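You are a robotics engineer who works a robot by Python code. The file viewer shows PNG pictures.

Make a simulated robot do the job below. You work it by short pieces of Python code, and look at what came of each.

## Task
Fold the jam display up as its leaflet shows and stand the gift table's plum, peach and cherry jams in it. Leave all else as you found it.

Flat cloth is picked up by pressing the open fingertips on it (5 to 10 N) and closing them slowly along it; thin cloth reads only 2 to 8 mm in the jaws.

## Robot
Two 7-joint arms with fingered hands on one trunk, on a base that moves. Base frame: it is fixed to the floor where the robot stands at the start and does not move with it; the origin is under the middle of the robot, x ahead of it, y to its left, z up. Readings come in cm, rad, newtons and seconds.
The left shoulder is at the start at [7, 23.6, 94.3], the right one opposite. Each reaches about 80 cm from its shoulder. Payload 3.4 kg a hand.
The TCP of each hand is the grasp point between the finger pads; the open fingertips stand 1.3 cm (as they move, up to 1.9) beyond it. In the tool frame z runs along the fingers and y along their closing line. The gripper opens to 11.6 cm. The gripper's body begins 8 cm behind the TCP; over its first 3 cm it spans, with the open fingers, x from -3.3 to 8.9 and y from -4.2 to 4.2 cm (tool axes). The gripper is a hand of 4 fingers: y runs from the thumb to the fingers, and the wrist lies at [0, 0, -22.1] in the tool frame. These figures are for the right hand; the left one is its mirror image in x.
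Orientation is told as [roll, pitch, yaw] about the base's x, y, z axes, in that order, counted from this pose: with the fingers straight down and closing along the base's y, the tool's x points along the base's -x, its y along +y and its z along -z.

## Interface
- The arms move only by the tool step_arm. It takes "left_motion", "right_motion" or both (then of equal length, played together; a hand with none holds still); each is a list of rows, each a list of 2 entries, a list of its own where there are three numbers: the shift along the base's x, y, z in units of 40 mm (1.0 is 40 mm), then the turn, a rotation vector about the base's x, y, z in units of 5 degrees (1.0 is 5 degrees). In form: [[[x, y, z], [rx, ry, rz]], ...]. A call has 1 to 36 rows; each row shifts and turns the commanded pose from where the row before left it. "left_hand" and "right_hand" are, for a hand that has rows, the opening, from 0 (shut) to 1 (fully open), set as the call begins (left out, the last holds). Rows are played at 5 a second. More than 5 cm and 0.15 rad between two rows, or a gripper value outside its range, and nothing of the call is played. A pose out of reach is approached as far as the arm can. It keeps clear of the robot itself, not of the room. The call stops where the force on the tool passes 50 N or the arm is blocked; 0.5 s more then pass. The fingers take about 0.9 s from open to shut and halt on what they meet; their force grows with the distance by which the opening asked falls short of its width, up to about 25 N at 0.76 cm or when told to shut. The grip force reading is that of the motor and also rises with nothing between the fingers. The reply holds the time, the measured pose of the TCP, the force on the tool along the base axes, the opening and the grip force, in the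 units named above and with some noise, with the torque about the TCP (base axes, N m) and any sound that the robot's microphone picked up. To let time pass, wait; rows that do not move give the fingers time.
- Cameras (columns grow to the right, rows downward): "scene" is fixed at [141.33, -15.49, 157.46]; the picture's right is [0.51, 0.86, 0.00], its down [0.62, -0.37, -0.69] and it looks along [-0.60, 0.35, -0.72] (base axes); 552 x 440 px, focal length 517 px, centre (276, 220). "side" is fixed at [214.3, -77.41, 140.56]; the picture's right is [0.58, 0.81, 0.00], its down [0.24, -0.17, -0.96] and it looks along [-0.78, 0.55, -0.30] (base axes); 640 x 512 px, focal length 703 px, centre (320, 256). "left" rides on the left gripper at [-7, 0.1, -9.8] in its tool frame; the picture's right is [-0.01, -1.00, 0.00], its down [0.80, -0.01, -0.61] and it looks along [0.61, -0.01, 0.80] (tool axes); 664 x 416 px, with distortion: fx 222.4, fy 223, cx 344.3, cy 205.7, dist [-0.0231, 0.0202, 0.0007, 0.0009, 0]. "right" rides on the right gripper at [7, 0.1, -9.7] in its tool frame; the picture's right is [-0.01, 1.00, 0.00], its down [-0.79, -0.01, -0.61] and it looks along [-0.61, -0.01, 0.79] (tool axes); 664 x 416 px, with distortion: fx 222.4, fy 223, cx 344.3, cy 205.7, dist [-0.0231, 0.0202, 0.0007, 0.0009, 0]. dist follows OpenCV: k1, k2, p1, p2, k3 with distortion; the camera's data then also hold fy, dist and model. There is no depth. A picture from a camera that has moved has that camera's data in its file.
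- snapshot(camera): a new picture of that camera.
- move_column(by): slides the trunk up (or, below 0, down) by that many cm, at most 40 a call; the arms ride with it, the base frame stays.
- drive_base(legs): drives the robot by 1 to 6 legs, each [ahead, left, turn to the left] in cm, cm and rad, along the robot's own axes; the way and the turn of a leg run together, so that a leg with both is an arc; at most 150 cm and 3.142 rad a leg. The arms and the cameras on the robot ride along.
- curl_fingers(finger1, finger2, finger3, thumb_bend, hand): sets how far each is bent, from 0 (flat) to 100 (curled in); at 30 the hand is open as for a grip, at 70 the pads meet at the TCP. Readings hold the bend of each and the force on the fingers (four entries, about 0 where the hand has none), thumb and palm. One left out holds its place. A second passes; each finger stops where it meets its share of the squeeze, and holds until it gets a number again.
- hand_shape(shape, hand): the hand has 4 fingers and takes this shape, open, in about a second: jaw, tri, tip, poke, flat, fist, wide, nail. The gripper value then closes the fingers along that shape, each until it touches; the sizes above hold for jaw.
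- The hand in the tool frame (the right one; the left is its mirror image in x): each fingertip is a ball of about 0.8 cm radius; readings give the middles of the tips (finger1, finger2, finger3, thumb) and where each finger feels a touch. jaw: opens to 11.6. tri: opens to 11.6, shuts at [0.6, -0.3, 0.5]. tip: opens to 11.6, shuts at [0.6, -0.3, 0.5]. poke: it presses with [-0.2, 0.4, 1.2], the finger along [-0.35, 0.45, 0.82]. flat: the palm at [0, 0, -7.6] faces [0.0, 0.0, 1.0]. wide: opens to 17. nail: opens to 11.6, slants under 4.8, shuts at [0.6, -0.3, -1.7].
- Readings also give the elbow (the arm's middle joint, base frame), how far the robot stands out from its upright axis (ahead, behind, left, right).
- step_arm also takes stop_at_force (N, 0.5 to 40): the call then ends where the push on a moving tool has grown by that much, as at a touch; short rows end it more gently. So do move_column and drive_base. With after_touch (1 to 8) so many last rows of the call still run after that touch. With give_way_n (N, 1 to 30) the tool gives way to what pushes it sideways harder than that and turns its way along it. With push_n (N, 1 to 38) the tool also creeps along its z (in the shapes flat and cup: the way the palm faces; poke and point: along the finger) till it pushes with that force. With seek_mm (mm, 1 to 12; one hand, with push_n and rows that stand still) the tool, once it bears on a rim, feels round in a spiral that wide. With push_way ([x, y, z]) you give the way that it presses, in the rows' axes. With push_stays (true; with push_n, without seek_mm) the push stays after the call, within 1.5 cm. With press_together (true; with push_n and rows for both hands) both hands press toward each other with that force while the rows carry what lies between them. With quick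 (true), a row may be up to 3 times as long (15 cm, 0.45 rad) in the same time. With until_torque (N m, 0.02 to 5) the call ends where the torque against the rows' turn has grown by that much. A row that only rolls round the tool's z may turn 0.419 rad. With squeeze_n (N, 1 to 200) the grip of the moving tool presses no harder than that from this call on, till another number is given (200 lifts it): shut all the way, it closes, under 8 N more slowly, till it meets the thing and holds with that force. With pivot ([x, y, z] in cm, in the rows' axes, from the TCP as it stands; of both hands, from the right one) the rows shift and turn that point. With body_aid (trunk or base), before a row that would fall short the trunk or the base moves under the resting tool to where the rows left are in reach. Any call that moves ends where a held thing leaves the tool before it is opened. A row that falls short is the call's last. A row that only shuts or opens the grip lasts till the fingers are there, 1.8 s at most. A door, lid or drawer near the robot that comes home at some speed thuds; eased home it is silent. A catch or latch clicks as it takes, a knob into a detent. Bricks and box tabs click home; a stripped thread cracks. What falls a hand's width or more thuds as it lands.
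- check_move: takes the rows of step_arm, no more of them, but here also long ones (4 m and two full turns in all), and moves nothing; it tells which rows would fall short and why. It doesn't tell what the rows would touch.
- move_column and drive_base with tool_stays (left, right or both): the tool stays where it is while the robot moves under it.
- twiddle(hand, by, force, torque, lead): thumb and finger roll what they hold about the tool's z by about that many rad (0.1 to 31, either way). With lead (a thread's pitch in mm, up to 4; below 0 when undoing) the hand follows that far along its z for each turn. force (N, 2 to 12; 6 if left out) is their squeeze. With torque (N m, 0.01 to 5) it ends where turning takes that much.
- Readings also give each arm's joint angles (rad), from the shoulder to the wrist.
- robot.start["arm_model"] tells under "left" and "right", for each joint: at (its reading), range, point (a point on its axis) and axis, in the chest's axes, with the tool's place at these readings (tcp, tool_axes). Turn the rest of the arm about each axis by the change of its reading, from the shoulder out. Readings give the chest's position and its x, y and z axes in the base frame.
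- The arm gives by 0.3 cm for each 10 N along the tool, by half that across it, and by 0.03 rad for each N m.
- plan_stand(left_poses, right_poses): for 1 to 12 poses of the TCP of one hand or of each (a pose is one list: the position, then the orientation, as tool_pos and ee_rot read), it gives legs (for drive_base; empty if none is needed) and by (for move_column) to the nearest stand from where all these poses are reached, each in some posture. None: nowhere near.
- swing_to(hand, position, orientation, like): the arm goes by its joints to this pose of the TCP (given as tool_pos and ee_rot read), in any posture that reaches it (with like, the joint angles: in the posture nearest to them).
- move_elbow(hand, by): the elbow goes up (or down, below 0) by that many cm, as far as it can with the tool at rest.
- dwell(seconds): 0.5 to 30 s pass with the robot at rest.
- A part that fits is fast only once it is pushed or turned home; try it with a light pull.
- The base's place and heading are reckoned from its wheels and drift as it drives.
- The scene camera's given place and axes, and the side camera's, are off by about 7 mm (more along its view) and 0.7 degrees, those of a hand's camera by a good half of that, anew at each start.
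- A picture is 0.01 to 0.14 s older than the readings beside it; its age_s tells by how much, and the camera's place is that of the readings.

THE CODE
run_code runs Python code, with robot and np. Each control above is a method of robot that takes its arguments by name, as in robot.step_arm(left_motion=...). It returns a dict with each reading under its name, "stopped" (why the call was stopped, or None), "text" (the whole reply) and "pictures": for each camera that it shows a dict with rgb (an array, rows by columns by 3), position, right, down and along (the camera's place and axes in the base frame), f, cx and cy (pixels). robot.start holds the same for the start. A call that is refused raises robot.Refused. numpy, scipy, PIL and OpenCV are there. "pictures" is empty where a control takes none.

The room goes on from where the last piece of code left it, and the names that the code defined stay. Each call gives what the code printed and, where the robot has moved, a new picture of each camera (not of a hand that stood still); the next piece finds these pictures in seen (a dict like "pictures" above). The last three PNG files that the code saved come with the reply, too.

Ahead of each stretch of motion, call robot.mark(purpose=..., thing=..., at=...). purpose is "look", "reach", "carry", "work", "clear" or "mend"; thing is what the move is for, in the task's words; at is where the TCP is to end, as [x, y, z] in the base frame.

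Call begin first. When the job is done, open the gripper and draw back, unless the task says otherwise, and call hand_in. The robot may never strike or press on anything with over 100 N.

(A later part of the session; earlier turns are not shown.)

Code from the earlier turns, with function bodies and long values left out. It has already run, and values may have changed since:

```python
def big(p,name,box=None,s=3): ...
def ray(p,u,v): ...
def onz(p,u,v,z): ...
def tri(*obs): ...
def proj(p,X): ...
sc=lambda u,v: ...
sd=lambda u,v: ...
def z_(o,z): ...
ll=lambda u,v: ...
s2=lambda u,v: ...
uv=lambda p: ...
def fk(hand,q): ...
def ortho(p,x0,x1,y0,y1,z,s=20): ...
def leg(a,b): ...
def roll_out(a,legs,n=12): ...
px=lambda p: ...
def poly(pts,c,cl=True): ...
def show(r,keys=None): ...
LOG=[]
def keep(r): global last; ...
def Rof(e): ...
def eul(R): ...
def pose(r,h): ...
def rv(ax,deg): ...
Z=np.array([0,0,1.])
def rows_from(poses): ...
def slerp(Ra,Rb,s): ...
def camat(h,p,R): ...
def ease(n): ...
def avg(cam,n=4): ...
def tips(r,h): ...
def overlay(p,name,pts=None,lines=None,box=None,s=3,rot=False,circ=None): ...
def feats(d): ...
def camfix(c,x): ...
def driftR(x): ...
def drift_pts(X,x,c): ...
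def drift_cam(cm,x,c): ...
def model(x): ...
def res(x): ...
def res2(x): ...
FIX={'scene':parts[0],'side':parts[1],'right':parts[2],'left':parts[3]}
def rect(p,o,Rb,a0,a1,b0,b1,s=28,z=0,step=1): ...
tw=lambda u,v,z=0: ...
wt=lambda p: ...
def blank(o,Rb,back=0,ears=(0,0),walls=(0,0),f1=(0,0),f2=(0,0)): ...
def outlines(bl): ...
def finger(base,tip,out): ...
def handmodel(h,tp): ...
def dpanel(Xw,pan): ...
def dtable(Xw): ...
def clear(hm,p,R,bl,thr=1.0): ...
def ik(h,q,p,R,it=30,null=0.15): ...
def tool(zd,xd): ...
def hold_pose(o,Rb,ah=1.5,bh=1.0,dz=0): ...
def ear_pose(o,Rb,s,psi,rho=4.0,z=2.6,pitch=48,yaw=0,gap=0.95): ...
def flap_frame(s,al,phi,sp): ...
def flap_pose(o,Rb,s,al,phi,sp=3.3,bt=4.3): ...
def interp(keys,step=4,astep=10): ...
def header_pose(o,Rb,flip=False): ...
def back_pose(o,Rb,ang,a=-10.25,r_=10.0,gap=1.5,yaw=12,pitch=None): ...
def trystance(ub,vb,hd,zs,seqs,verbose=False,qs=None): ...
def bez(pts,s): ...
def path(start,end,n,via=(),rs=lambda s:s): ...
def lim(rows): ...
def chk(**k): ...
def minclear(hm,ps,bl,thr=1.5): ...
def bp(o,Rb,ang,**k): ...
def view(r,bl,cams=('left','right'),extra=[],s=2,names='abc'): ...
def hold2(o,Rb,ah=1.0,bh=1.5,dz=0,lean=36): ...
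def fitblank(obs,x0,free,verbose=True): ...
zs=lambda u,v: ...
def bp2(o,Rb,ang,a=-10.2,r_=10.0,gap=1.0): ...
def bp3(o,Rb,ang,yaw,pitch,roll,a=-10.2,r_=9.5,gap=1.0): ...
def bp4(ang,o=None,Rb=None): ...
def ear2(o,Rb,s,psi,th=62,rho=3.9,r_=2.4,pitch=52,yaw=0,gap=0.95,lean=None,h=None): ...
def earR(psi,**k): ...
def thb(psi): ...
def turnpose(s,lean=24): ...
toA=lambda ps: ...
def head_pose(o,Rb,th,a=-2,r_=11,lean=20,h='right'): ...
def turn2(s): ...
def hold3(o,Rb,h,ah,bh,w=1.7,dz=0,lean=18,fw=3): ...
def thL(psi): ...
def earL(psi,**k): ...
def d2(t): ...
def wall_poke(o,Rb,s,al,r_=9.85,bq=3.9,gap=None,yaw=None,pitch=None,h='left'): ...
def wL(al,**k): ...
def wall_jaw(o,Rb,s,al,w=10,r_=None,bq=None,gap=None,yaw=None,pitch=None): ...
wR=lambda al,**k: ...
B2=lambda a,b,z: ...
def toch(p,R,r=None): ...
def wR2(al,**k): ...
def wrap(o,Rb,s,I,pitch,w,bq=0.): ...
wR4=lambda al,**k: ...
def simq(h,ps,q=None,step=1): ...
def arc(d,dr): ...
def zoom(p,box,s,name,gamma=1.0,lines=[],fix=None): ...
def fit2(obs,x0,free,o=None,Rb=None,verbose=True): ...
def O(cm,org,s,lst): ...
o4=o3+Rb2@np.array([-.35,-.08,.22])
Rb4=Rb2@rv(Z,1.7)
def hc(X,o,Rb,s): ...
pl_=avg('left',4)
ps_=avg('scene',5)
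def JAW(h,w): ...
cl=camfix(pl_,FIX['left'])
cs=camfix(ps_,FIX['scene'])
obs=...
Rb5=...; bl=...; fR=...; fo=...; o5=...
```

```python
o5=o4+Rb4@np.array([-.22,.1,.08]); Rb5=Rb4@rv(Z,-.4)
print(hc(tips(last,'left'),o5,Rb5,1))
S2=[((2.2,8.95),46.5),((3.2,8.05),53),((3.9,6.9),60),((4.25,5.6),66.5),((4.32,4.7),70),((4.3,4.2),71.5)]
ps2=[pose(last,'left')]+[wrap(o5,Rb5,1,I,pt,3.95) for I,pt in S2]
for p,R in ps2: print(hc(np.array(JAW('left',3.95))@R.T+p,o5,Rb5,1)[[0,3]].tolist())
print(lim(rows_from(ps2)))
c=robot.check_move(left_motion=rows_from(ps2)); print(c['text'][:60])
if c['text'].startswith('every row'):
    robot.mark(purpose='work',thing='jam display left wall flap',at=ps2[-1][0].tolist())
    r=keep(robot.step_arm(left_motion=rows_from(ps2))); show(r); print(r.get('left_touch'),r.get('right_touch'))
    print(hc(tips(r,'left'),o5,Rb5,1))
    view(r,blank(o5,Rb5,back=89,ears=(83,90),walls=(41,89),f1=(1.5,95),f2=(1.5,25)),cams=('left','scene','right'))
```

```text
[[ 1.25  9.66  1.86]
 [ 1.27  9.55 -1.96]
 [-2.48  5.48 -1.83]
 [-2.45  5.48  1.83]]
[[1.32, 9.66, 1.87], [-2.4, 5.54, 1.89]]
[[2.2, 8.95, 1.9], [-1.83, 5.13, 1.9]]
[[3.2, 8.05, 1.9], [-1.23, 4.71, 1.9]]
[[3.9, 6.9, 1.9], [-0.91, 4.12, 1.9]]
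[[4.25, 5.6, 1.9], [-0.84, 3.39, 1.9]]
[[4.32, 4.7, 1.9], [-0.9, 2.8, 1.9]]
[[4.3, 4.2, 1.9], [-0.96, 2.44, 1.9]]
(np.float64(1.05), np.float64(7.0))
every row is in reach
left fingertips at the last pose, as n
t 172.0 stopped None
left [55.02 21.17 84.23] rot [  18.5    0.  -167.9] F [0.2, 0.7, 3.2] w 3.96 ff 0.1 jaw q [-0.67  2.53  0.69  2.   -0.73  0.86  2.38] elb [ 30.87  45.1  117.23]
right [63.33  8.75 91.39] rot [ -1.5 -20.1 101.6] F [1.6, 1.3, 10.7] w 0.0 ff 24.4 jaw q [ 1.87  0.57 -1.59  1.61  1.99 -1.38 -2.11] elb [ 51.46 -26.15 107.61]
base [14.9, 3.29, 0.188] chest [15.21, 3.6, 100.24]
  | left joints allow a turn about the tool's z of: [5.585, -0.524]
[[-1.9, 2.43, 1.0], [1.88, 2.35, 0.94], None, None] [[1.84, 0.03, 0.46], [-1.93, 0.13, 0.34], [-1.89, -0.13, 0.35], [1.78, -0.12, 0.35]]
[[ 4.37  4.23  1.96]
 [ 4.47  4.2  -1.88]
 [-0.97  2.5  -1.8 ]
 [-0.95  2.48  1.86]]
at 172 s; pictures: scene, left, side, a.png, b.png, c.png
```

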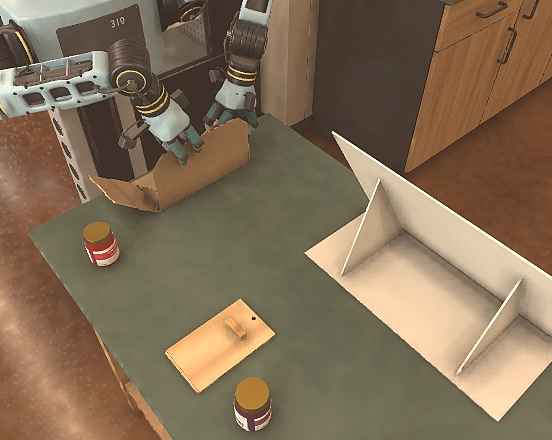

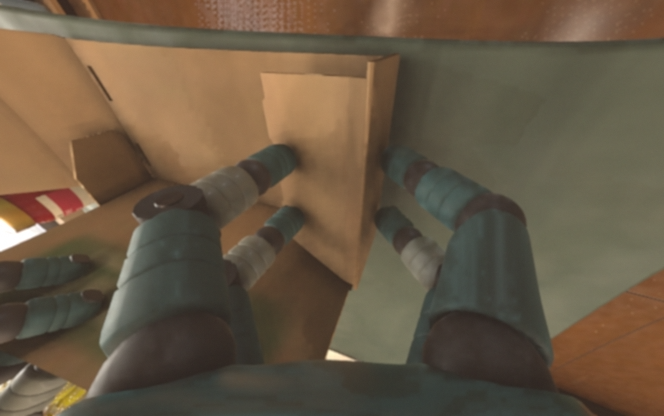

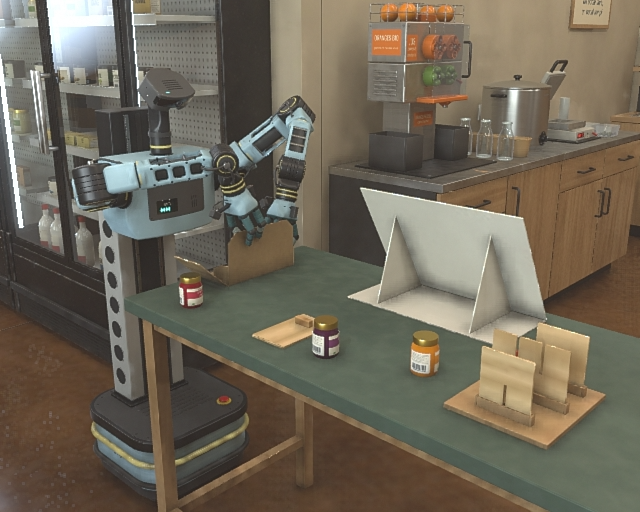

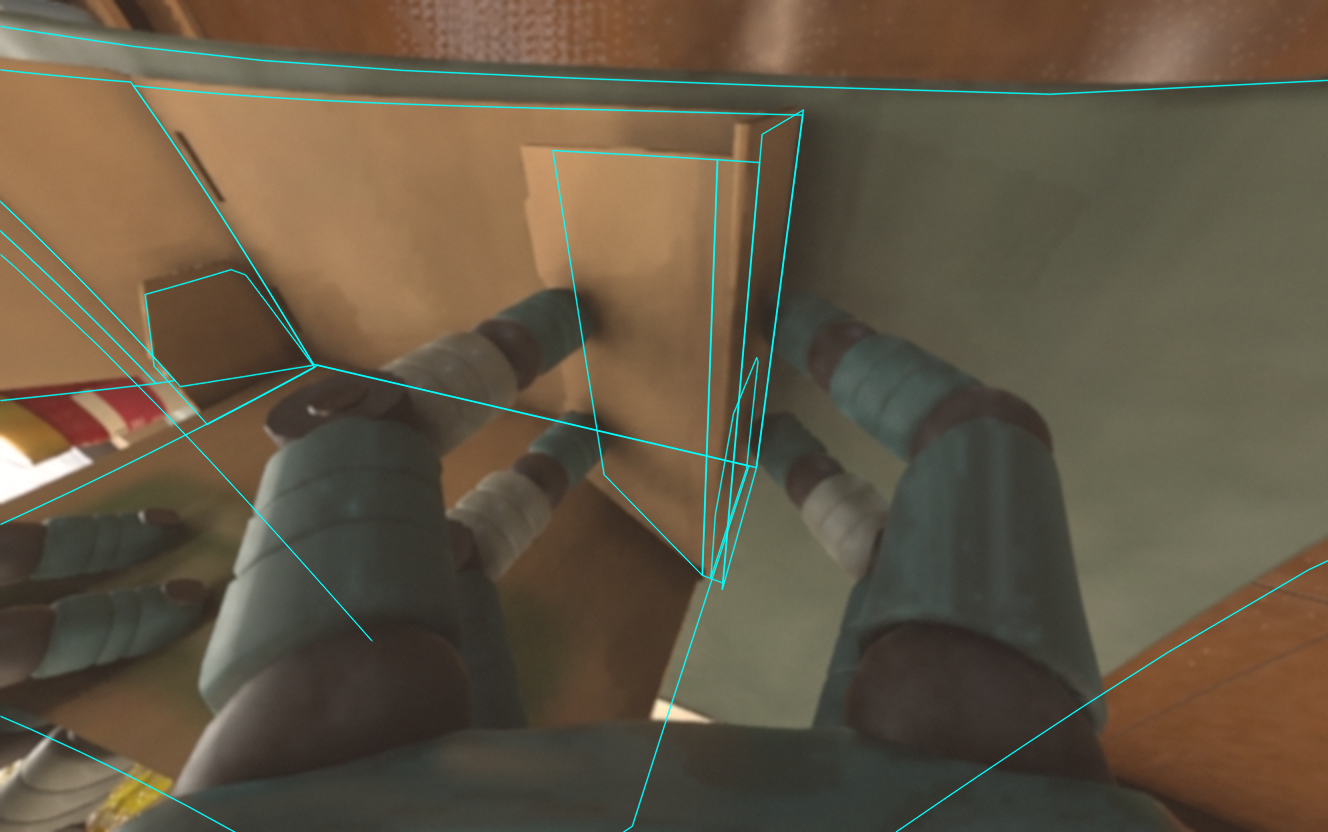

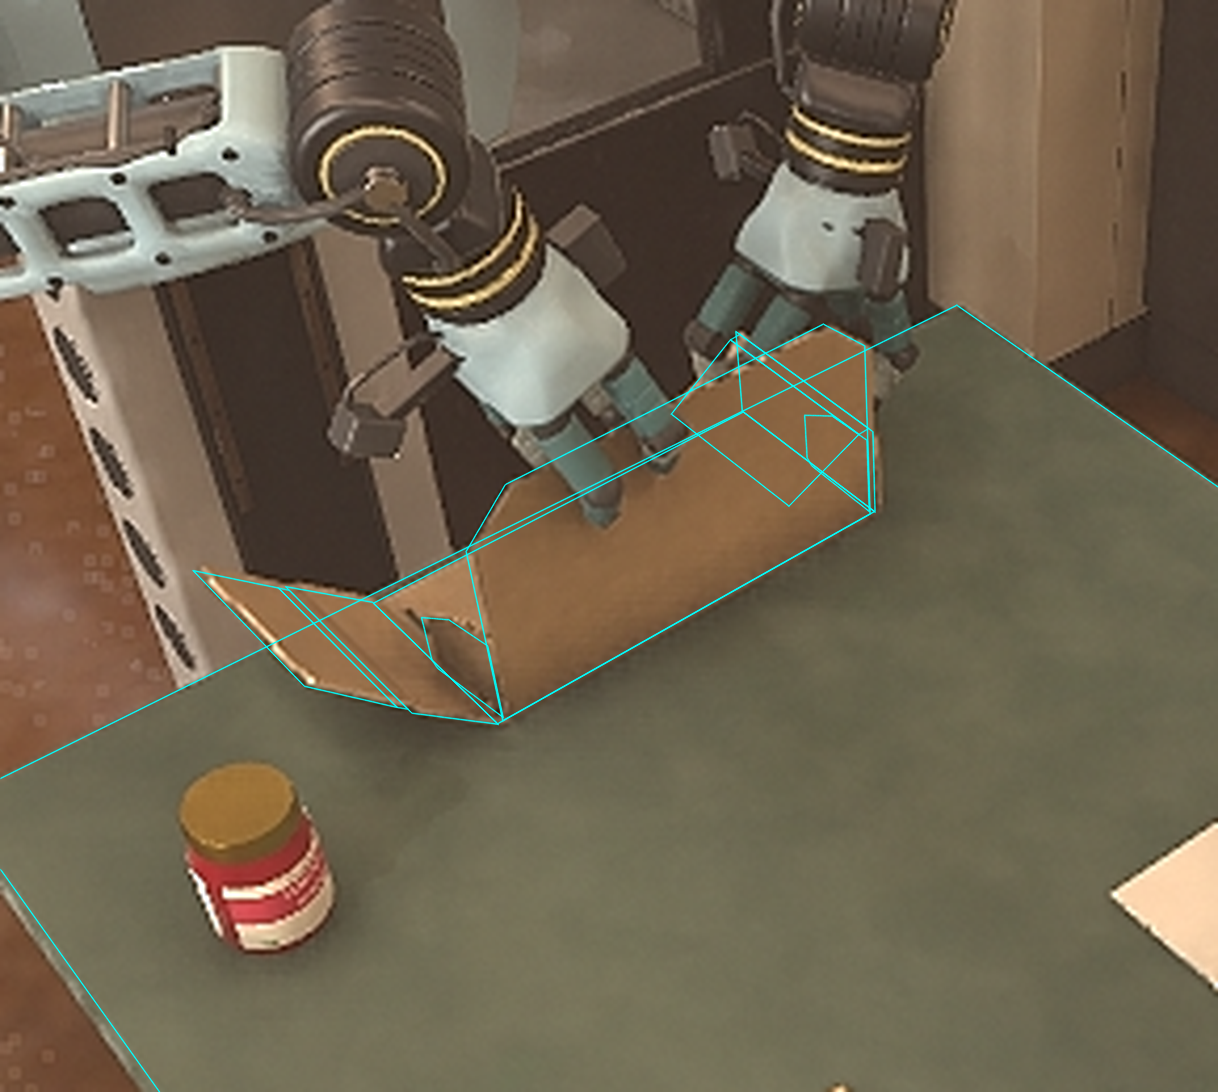

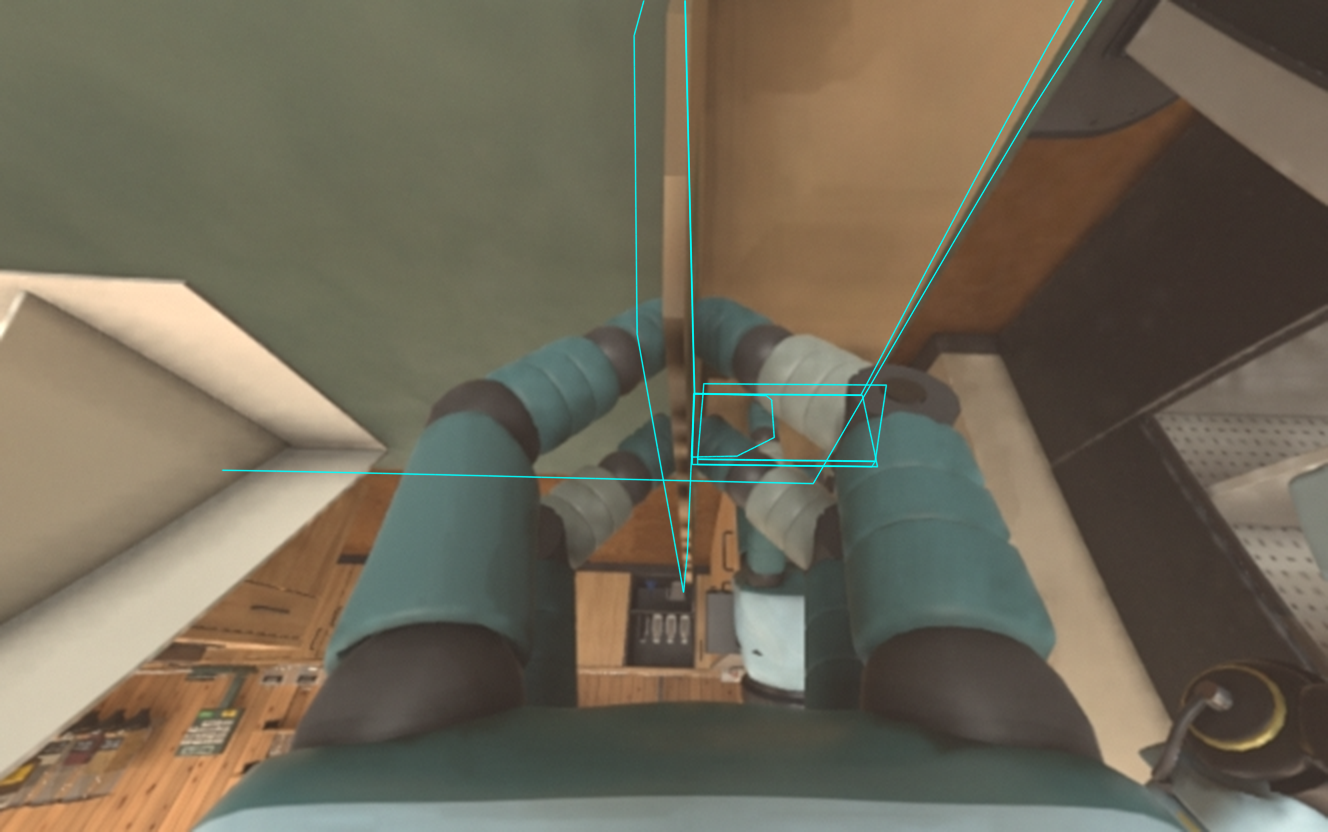

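```python
pl_=avg('left',5)
zoom(pl_,(245,35,425,155),7,'a.png',.8,fix='left')
zoom(pl_,(270,200,410,330),8,'b.png',.7,fix='left')
```

```text
at 172 s; pictures: a.png, b.png
```

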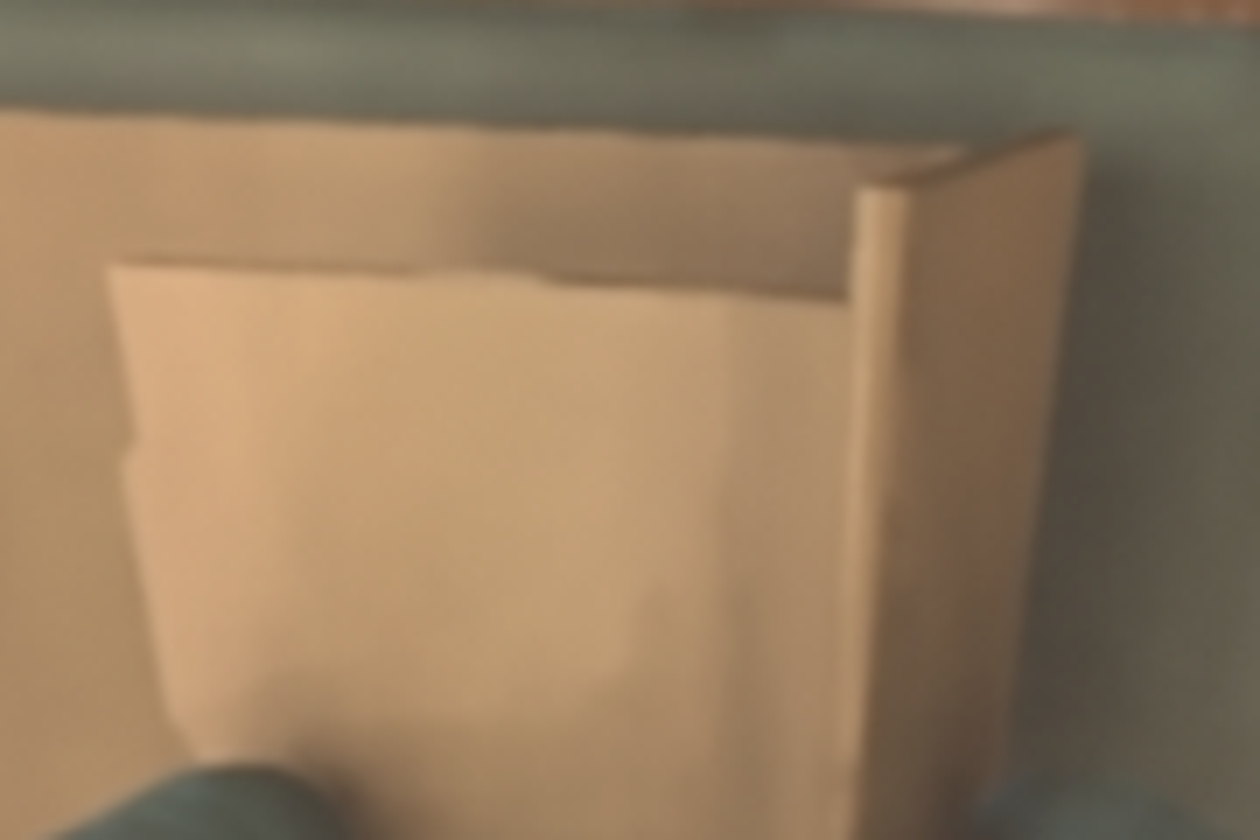

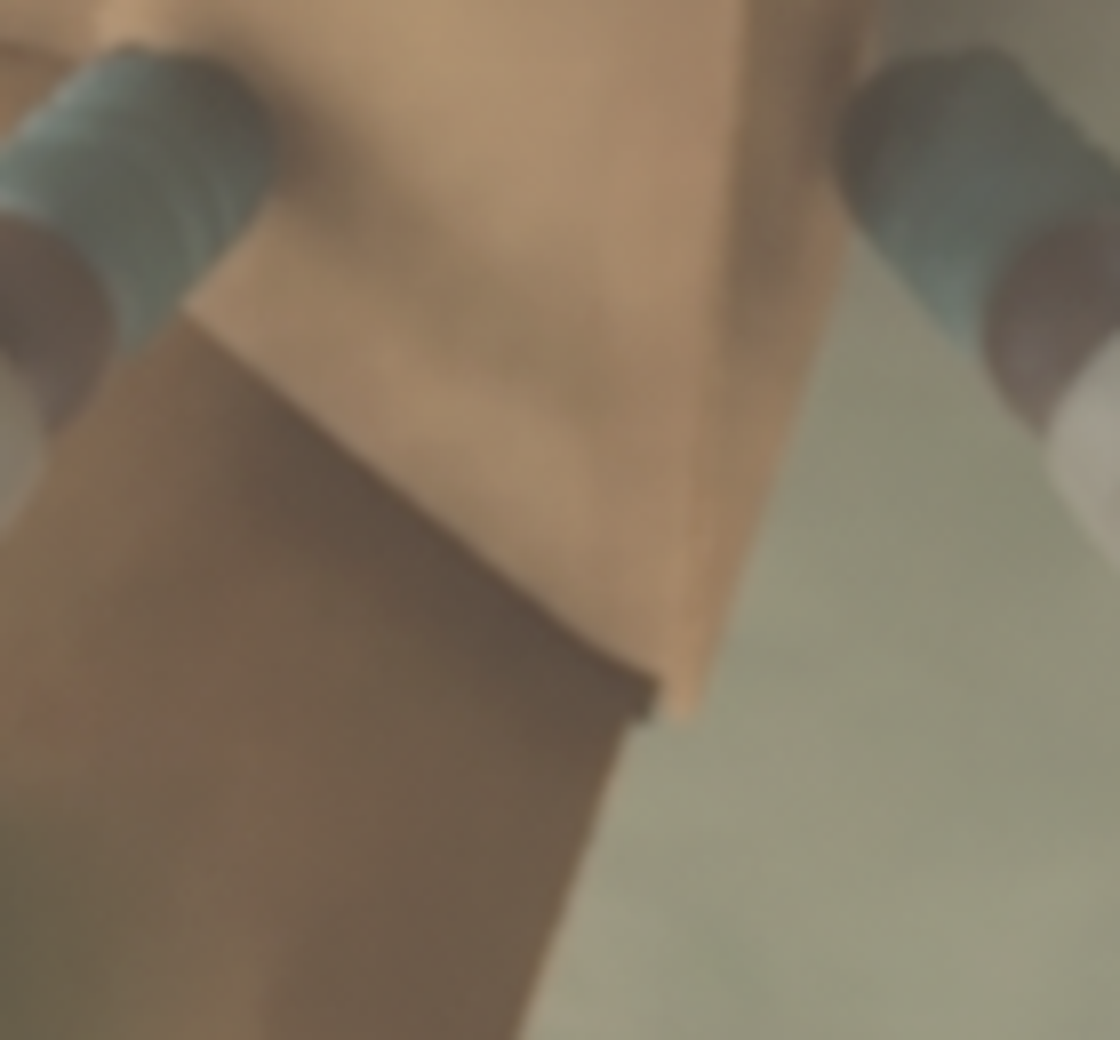

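```python
def wrapO(o,Rb,s,Ot,pitch,w,bq=0.):
    d=w+1.6; return wrap(o,Rb,s,(Ot[0]+d*np.sin(np.radians(pitch)),Ot[1]+d*np.cos(np.radians(pitch))),pitch,w,bq)
A_=wrapO(o5,Rb5,1,(-.8,1.85),75.5,2.3)
P0=pose(last,'left')
psA=[P0]+[(P0[0]+(A_[0]-P0[0])*s,slerp(P0[1],A_[1],s)) for s in (.5,.85,1,1)]
print(hc(np.array(JAW('left',2.3))@A_[1].T+A_[0],o5,Rb5,1)[[0,3]].tolist(), hc(np.array([P0[0],A_[0]]),o5,Rb5,1).tolist())
B_=wrapO(o5,Rb5,1,(-.8,1.7),77,1.0)
c=robot.check_move(left_motion=rows_from(psA+[B_])); print(c['text'][:200])
if c['text'].startswith('every row'):
    robot.mark(purpose='work',thing='jam display left wall flap',at=A_[0].tolist())
    r=keep(robot.step_arm(left_motion=rows_from(psA),left_hand=2.3/11.6,squeeze_n=7.9)); show(r); print(r.get('left_touch'),r.get('right_touch'))
    print(hc(tips(r,'left'),o5,Rb5,1)); print([k for k in r.keys() if 'force' in k], r.get('left_finger_forces'))
    pl_=avg('left',4)
    zoom(pl_,(245,35,425,155),7,'a.png',.8,fix='left')
    zoom(pl_,(270,200,410,330),8,'b.png',.7,fix='left')
```

```text
[[2.98, 2.83, 1.9], [-0.8, 1.85, 1.9]] [[1.6, 3.83, 0.02], [0.97, 2.79, -0.0]]
every row is in reach
left fingertips at the last pose, as now bent (base frame): [[53.5, 19.4, 82.9], [57.2, 20.2, 82.9], [56.1, 25.5, 81.6], [52.4, 24.7, 81.6]]
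t 173.4 stopped None
left [54.94 21.91 83.28] rot [  14.7    0.2 -167.8] F [0.5, 0.8, 0.0] w 2.8 ff 7.4 jaw q [-0.72  2.53  0.73  1.99 -0.83  0.91  2.46] elb [ 31.88  44.84 116.46]
right [63.34  8.75 91.39] rot [ -1.5 -20.1 101.6] F [0.3, 1.8, 9.9] w 0.0 ff 24.2 jaw q [ 1.87  0.57 -1.59  1.6   1.99 -1.39 -2.11] elb [ 51.46 -26.15 107.61]
base [14.9, 3.29, 0.188] chest [15.08, 3.54, 100.21]
  | left joints allow a turn about the tool's z of: [5.585, -0.524]
[[-1.98, 1.65, 0.6], [1.93, 1.56, 0.53], [1.94, -1.13, 0.47], [-1.82, -1.21, 0.53]] [[1.86, 0.14, 0.5], [-1.9, 0.11, 0.38], [-1.89, -0.23, 0.5], [1.78, -0.22, 0.38]]
[[ 3.11  3.01  1.92]
 [ 3.13  3.1  -2.02]
 [-0.8   2.19 -2.02]
 [-0.81  2.08  1.8 ]]
['left_ft_force', 'left_finger_force', 'left_finger forces', 'right_ft_force', 'right_finger_force', 'right_finger forces'] None
at 174 s; pictures: scene, left, side, a.png, b.png
```

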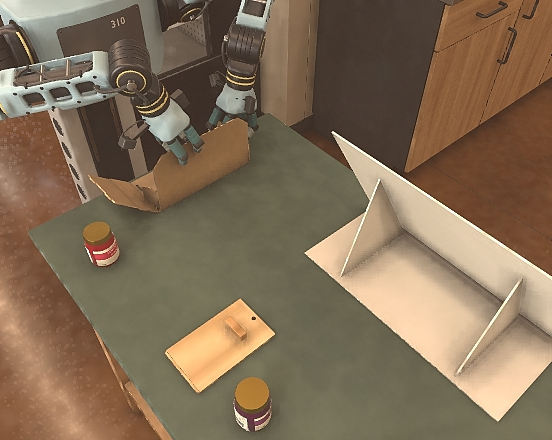

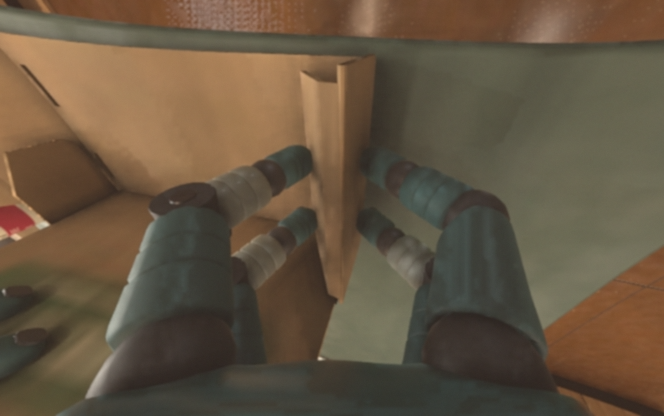

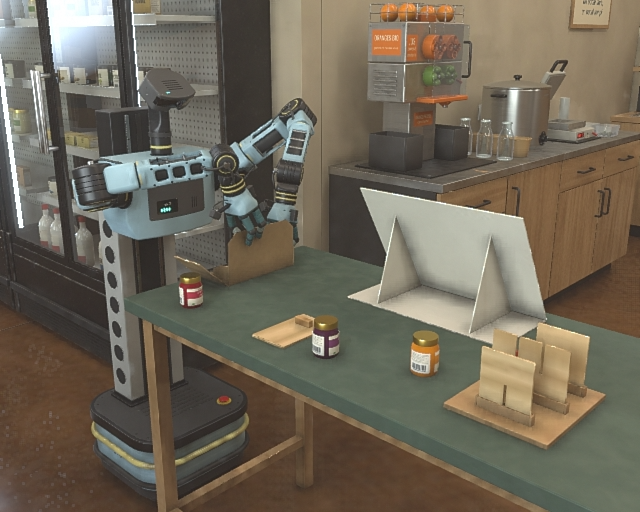

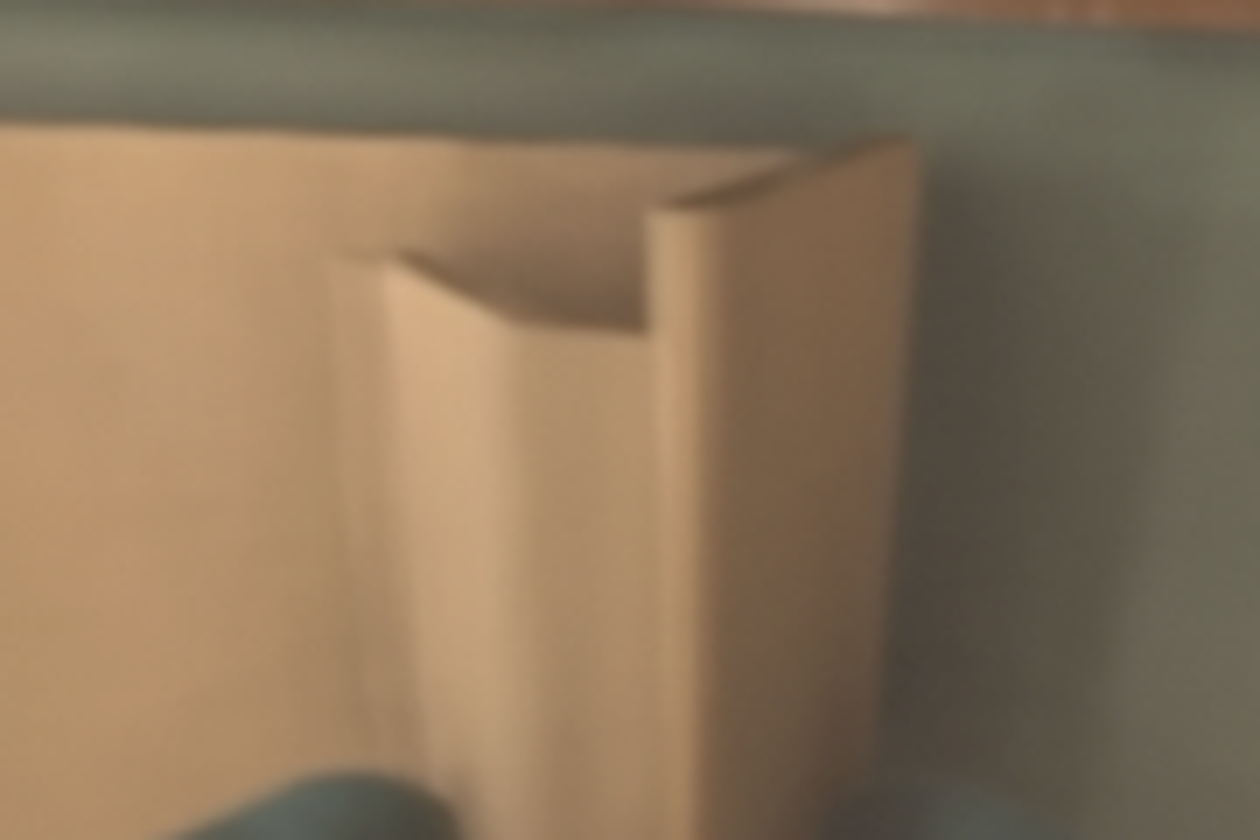

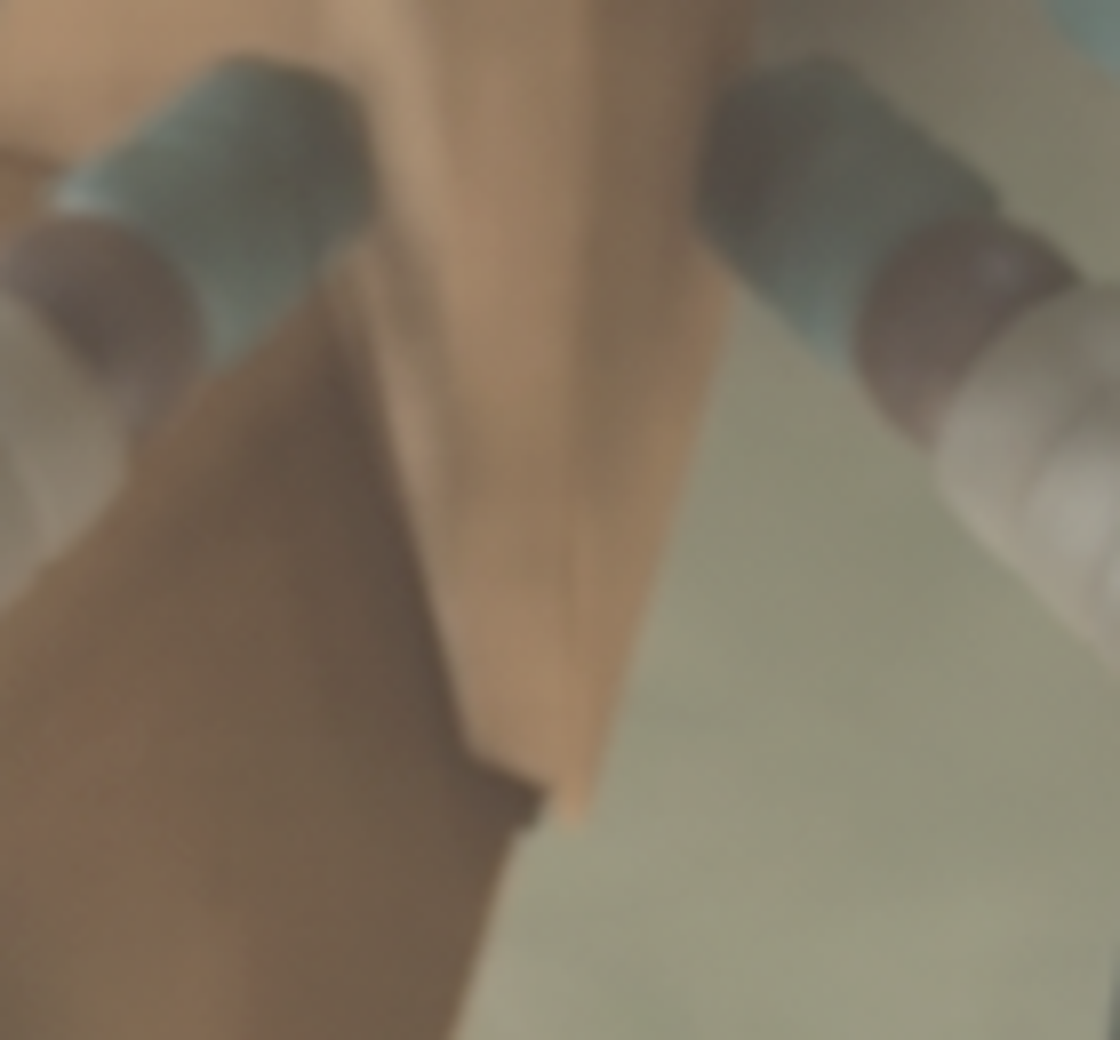

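```python
cl=camfix(pl_,FIX['left'])
def onb(cm,q,o,Rb,s,b):
    rr=ray(cm,*q) if True else None
    p0=np.array(cm['position']); d=rr[1] if isinstance(rr,tuple) else rr
    n=Rb[:,1]; t=(b-(p0-o)@n)/(d@n); return hc(p0+t*d,o,Rb,s)[0]
for nm,q,b in [('flap tip outer',(385,265),5.1),('flap tip inner',(408,250),5.1),('flap root',(510,324),5.45),('strip root',(648,335),5.45),('wall top in',(650,208),5.8),('wall top out',(718,210),5.8),('hinge front',(918,135),5.8)]:
    print(nm,onb(cl,np.array([245,35])+np.array(q)/7,o5,Rb5,1,b))
for nm,q,b in [('flap root rear',(470,745),-5.45),('strip root rear',(548,790),-5.45),('wall top rear',(585,825),-5.8)]:
    print(nm,onb(cl,np.array([270,200])+np.array(q)/8,o5,Rb5,1,b))
print(last['left_finger forces'],last['right_finger forces']); print(last['text'][-900:])
```

```text
flap tip outer [3.55 0.42 5.1 ]
flap tip inner [ 3.73 -0.39  5.1 ]
flap root [1.01 4.82 5.45]
strip root [0.39 4.92 5.45]
wall top in [0.64 4.01 5.8 ]
wall top out [0.34 4.   5.8 ]
hinge front [ 0.26 -1.38  5.8 ]
flap root rear [ 1.08  4.86 -5.45]
strip root rear [ 0.44  5.05 -5.45]
wall top rear [ 0.16  5.05 -5.8 ]
[1.7, 1.8, 2.8, 0.0, 2.6, 0.0] [24.0, 24.4, 22.1, 0.0, 26.4, 0.0]
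t_ee_rot: [-0.027, -0.351, 1.774]
right_ft_force: [0.3, 1.8, 9.9]
right_still pressing with: 11
right_torque: [0.0, -0.06, 0.09]
right_width: 0.0
right_finger_force: 24.2
right_shape: jaw
right_bend: [71.0, 71.0, 71.0, 71.0]
right_finger forces: [24.0, 24.4, 22.1, 0.0, 26.4, 0.0]
right_fingertips: [[1.84, 0.61, 0.37], [-1.9, 0.5, 0.34], [-1.92, -0.72, 0.42], [1.74, -0.59, 0.38]]
right_touch: [[1.86, 0.14, 0.5], [-1.9, 0.11, 0.38], [-1.89, -0.23, 0.5], [1.78, -0.22, 0.38]]
right_joint angles: [1.873, 0.571, -1.592, 1.604, 1.988, -1.386, -2.112]
right_elbow: [51.46, -26.15, 107.61]
left joints allow a turn about the tool's z of: [5.585, -0.524]
trunk travel left (down, up): [-50.9, 43.1]
robot x, y, heading: [14.9, 3.29, 0.188]
stands out: [53.4, 26.3, 45.1, 42.3]
chest position: [15.08, 3.54, 100.21]
chest axes: [[0.9829, 0.1843, -0.0018], [-0.1843, 0.9829, -0.0006], [0.0016, 0.001, 1.0]]
at 174 s; pictures: none, as the robot has not moved
```

```python
P0=pose(last,'left'); B_=wrapO(o5,Rb5,1,(-.8,1.75),77,0.9)
psB=[P0]+[(P0[0]+(B_[0]-P0[0])*s,slerp(P0[1],B_[1],s)) for s in (.5,.85,1,1)]
robot.mark(purpose='work',thing='jam display left wall flap, tabs into slots',at=B_[0].tolist())
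r=keep(robot.step_arm(left_motion=rows_from(psB),left_hand=0,squeeze_n=7.9)); show(r); print(r.get('left_touch'),r['left_finger forces'])
print(hc(tips(r,'left'),o5,Rb5,1))
pl_=avg('left',4)
zoom(pl_,(245,35,425,155),7,'a.png',.8,fix='left')
zoom(pl_,(270,200,410,330),8,'b.png',.7,fix='left')
```

```text
t 175.0 stopped None
left [54.84 22.29 82.92] rot [  13.2    0.2 -167.8] F [1.9, -2.0, 4.2] w 2.3 ff 8.1 jaw q [-0.77  2.49  0.79  1.99 -0.92  0.97  2.52] elb [ 31.98  45.81 115.27]
right [63.29  8.72 91.39] rot [ -1.5 -20.3 101.5] F [0.0, 2.5, 10.5] w 0.0 ff 24.2 jaw q [ 1.87  0.57 -1.59  1.61  1.99 -1.38 -2.11] elb [ 51.46 -26.15 107.61]
base [14.9, 3.29, 0.188] chest [15.18, 3.59, 100.25]
  | left joints allow a turn about the tool's z of: [5.585, -0.524]
[[-1.88, 1.37, 0.36], [1.91, 1.42, 0.51], [1.84, -0.72, 0.43], [-1.89, -0.83, 0.41]] [5.1, 5.5, 3.6, 0.0, 3.1, 0.0]
[[ 2.45  2.57  1.9 ]
 [ 2.4   2.54 -1.95]
 [-0.74  2.1  -2.01]
 [-0.87  1.98  1.76]]
at 175 s; pictures: scene, left, side, a.png, b.png
```

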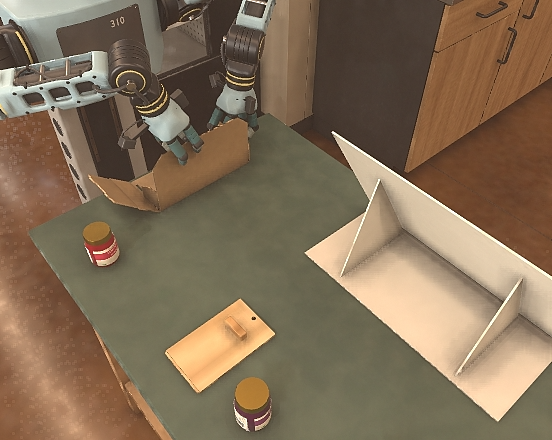

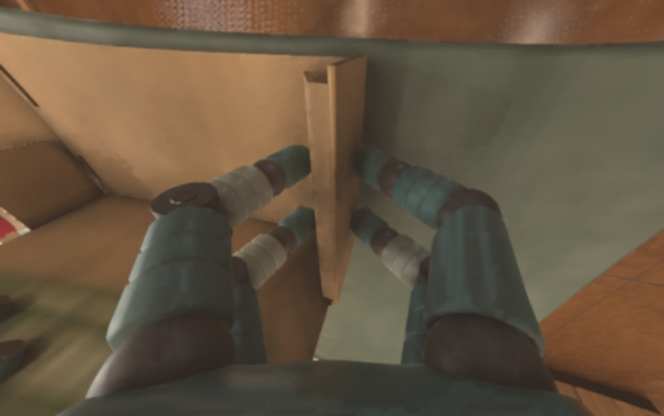

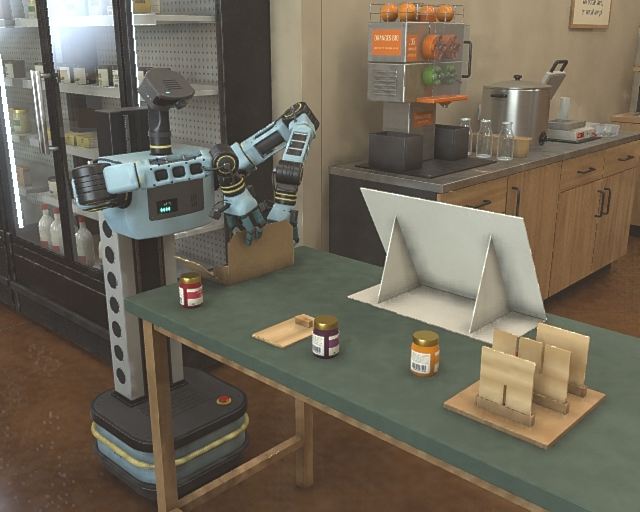

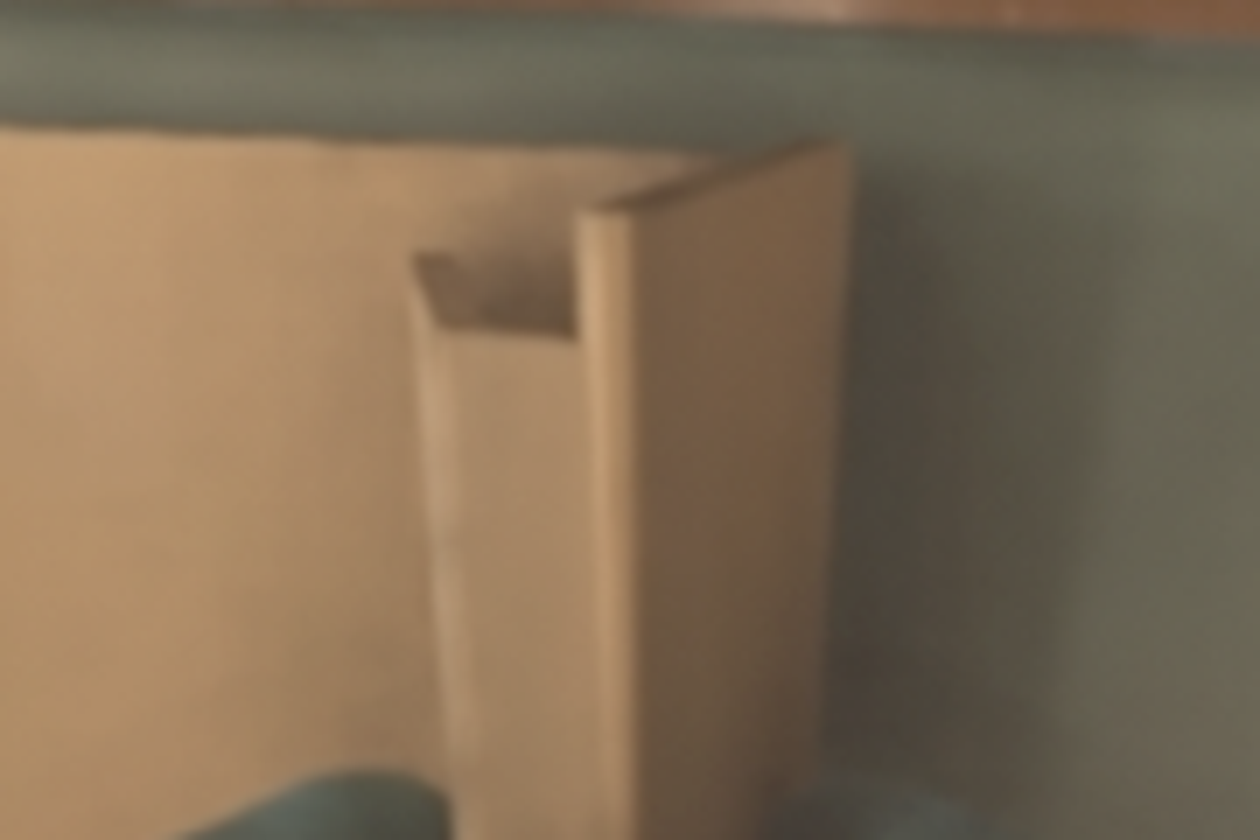

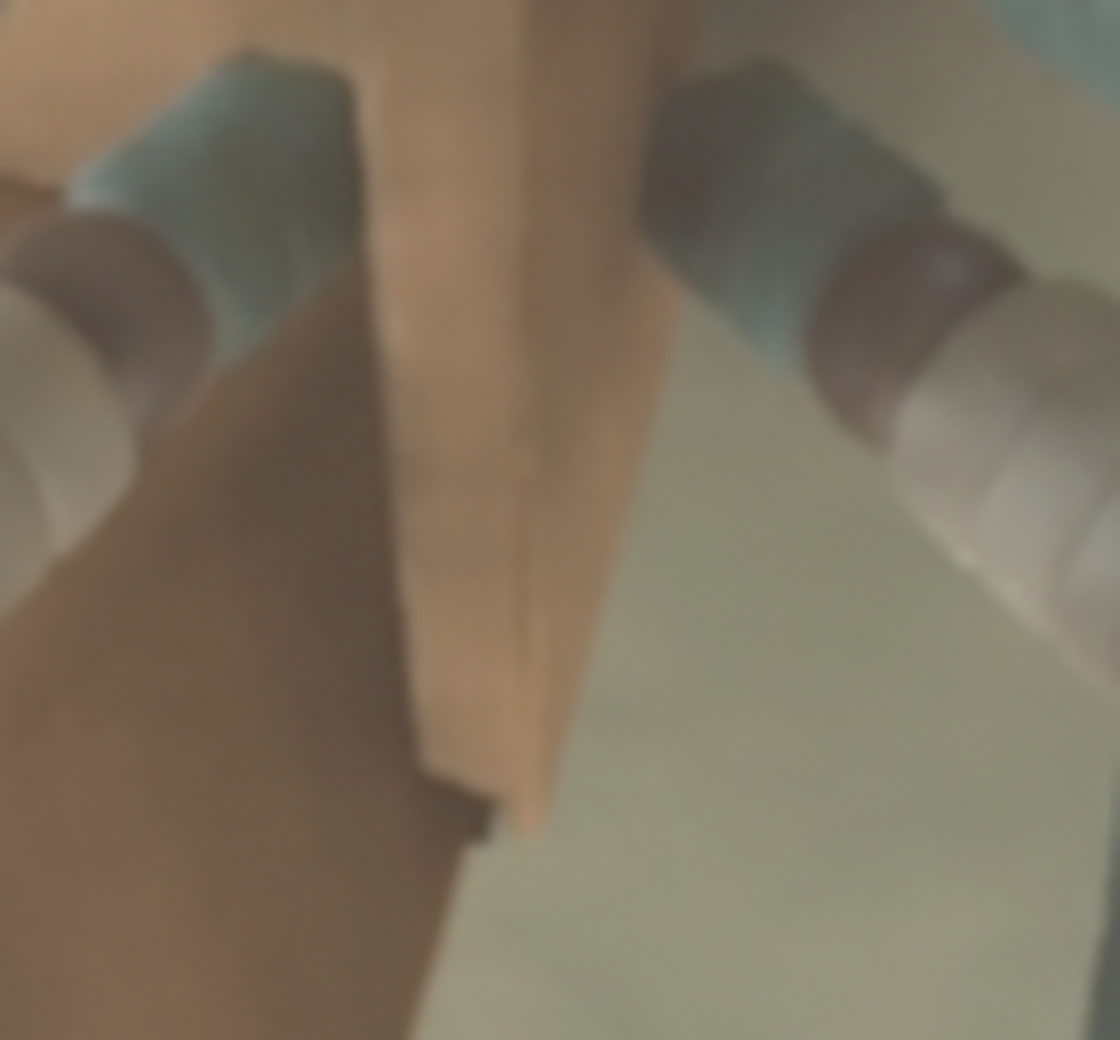

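```python
C_=wrapO(o5,Rb5,1,(-.8,1.9),74.5,0.9)
psC=[B_,(B_[0]+(C_[0]-B_[0])*.6,slerp(B_[1],C_[1],.6)),C_,C_]
r=keep(robot.step_arm(left_motion=rows_from(psC),left_hand=0,squeeze_n=17)); show(r); print(r.get('left_touch'),r['left_finger forces'])
print(hc(tips(r,'left'),o5,Rb5,1))
pl_=avg('left',4)
zoom(pl_,(245,35,425,155),7,'a.png',.8,fix='left')
zoom(pl_,(270,200,410,330),8,'b.png',.7,fix='left')
```

```text
t 175.9 stopped None
left [54.67 22.43 82.85] rot [  15.2    0.2 -167.8] F [2.2, -3.0, 0.8] w 2.13 ff 16.9 jaw q [-0.77  2.46  0.79  2.   -0.92  0.95  2.49] elb [ 31.5   46.54 114.86]
right [63.32  8.74 91.38] rot [ -1.4 -20.2 101.5] F [-0.2, 1.8, 10.4] w 0.0 ff 24.0 jaw q [ 1.87  0.57 -1.59  1.61  1.99 -1.38 -2.11] elb [ 51.46 -26.15 107.61]
base [14.9, 3.29, 0.188] chest [15.22, 3.6, 100.24]
  | left joints allow a turn about the tool's z of: [5.585, -0.524]
[[-1.9, 1.25, 0.45], [1.92, 1.29, 0.45], [1.81, -0.71, 0.29], [-1.81, -0.72, 0.45]] [11.8, 12.6, 11.0, 0.0, 10.9, 0.1]
[[ 2.16  2.6   1.89]
 [ 2.02  2.65 -1.75]
 [-0.83  1.93 -1.81]
 [-0.74  1.88  1.94]]
at 176 s; pictures: scene, side, a.png, b.png
```

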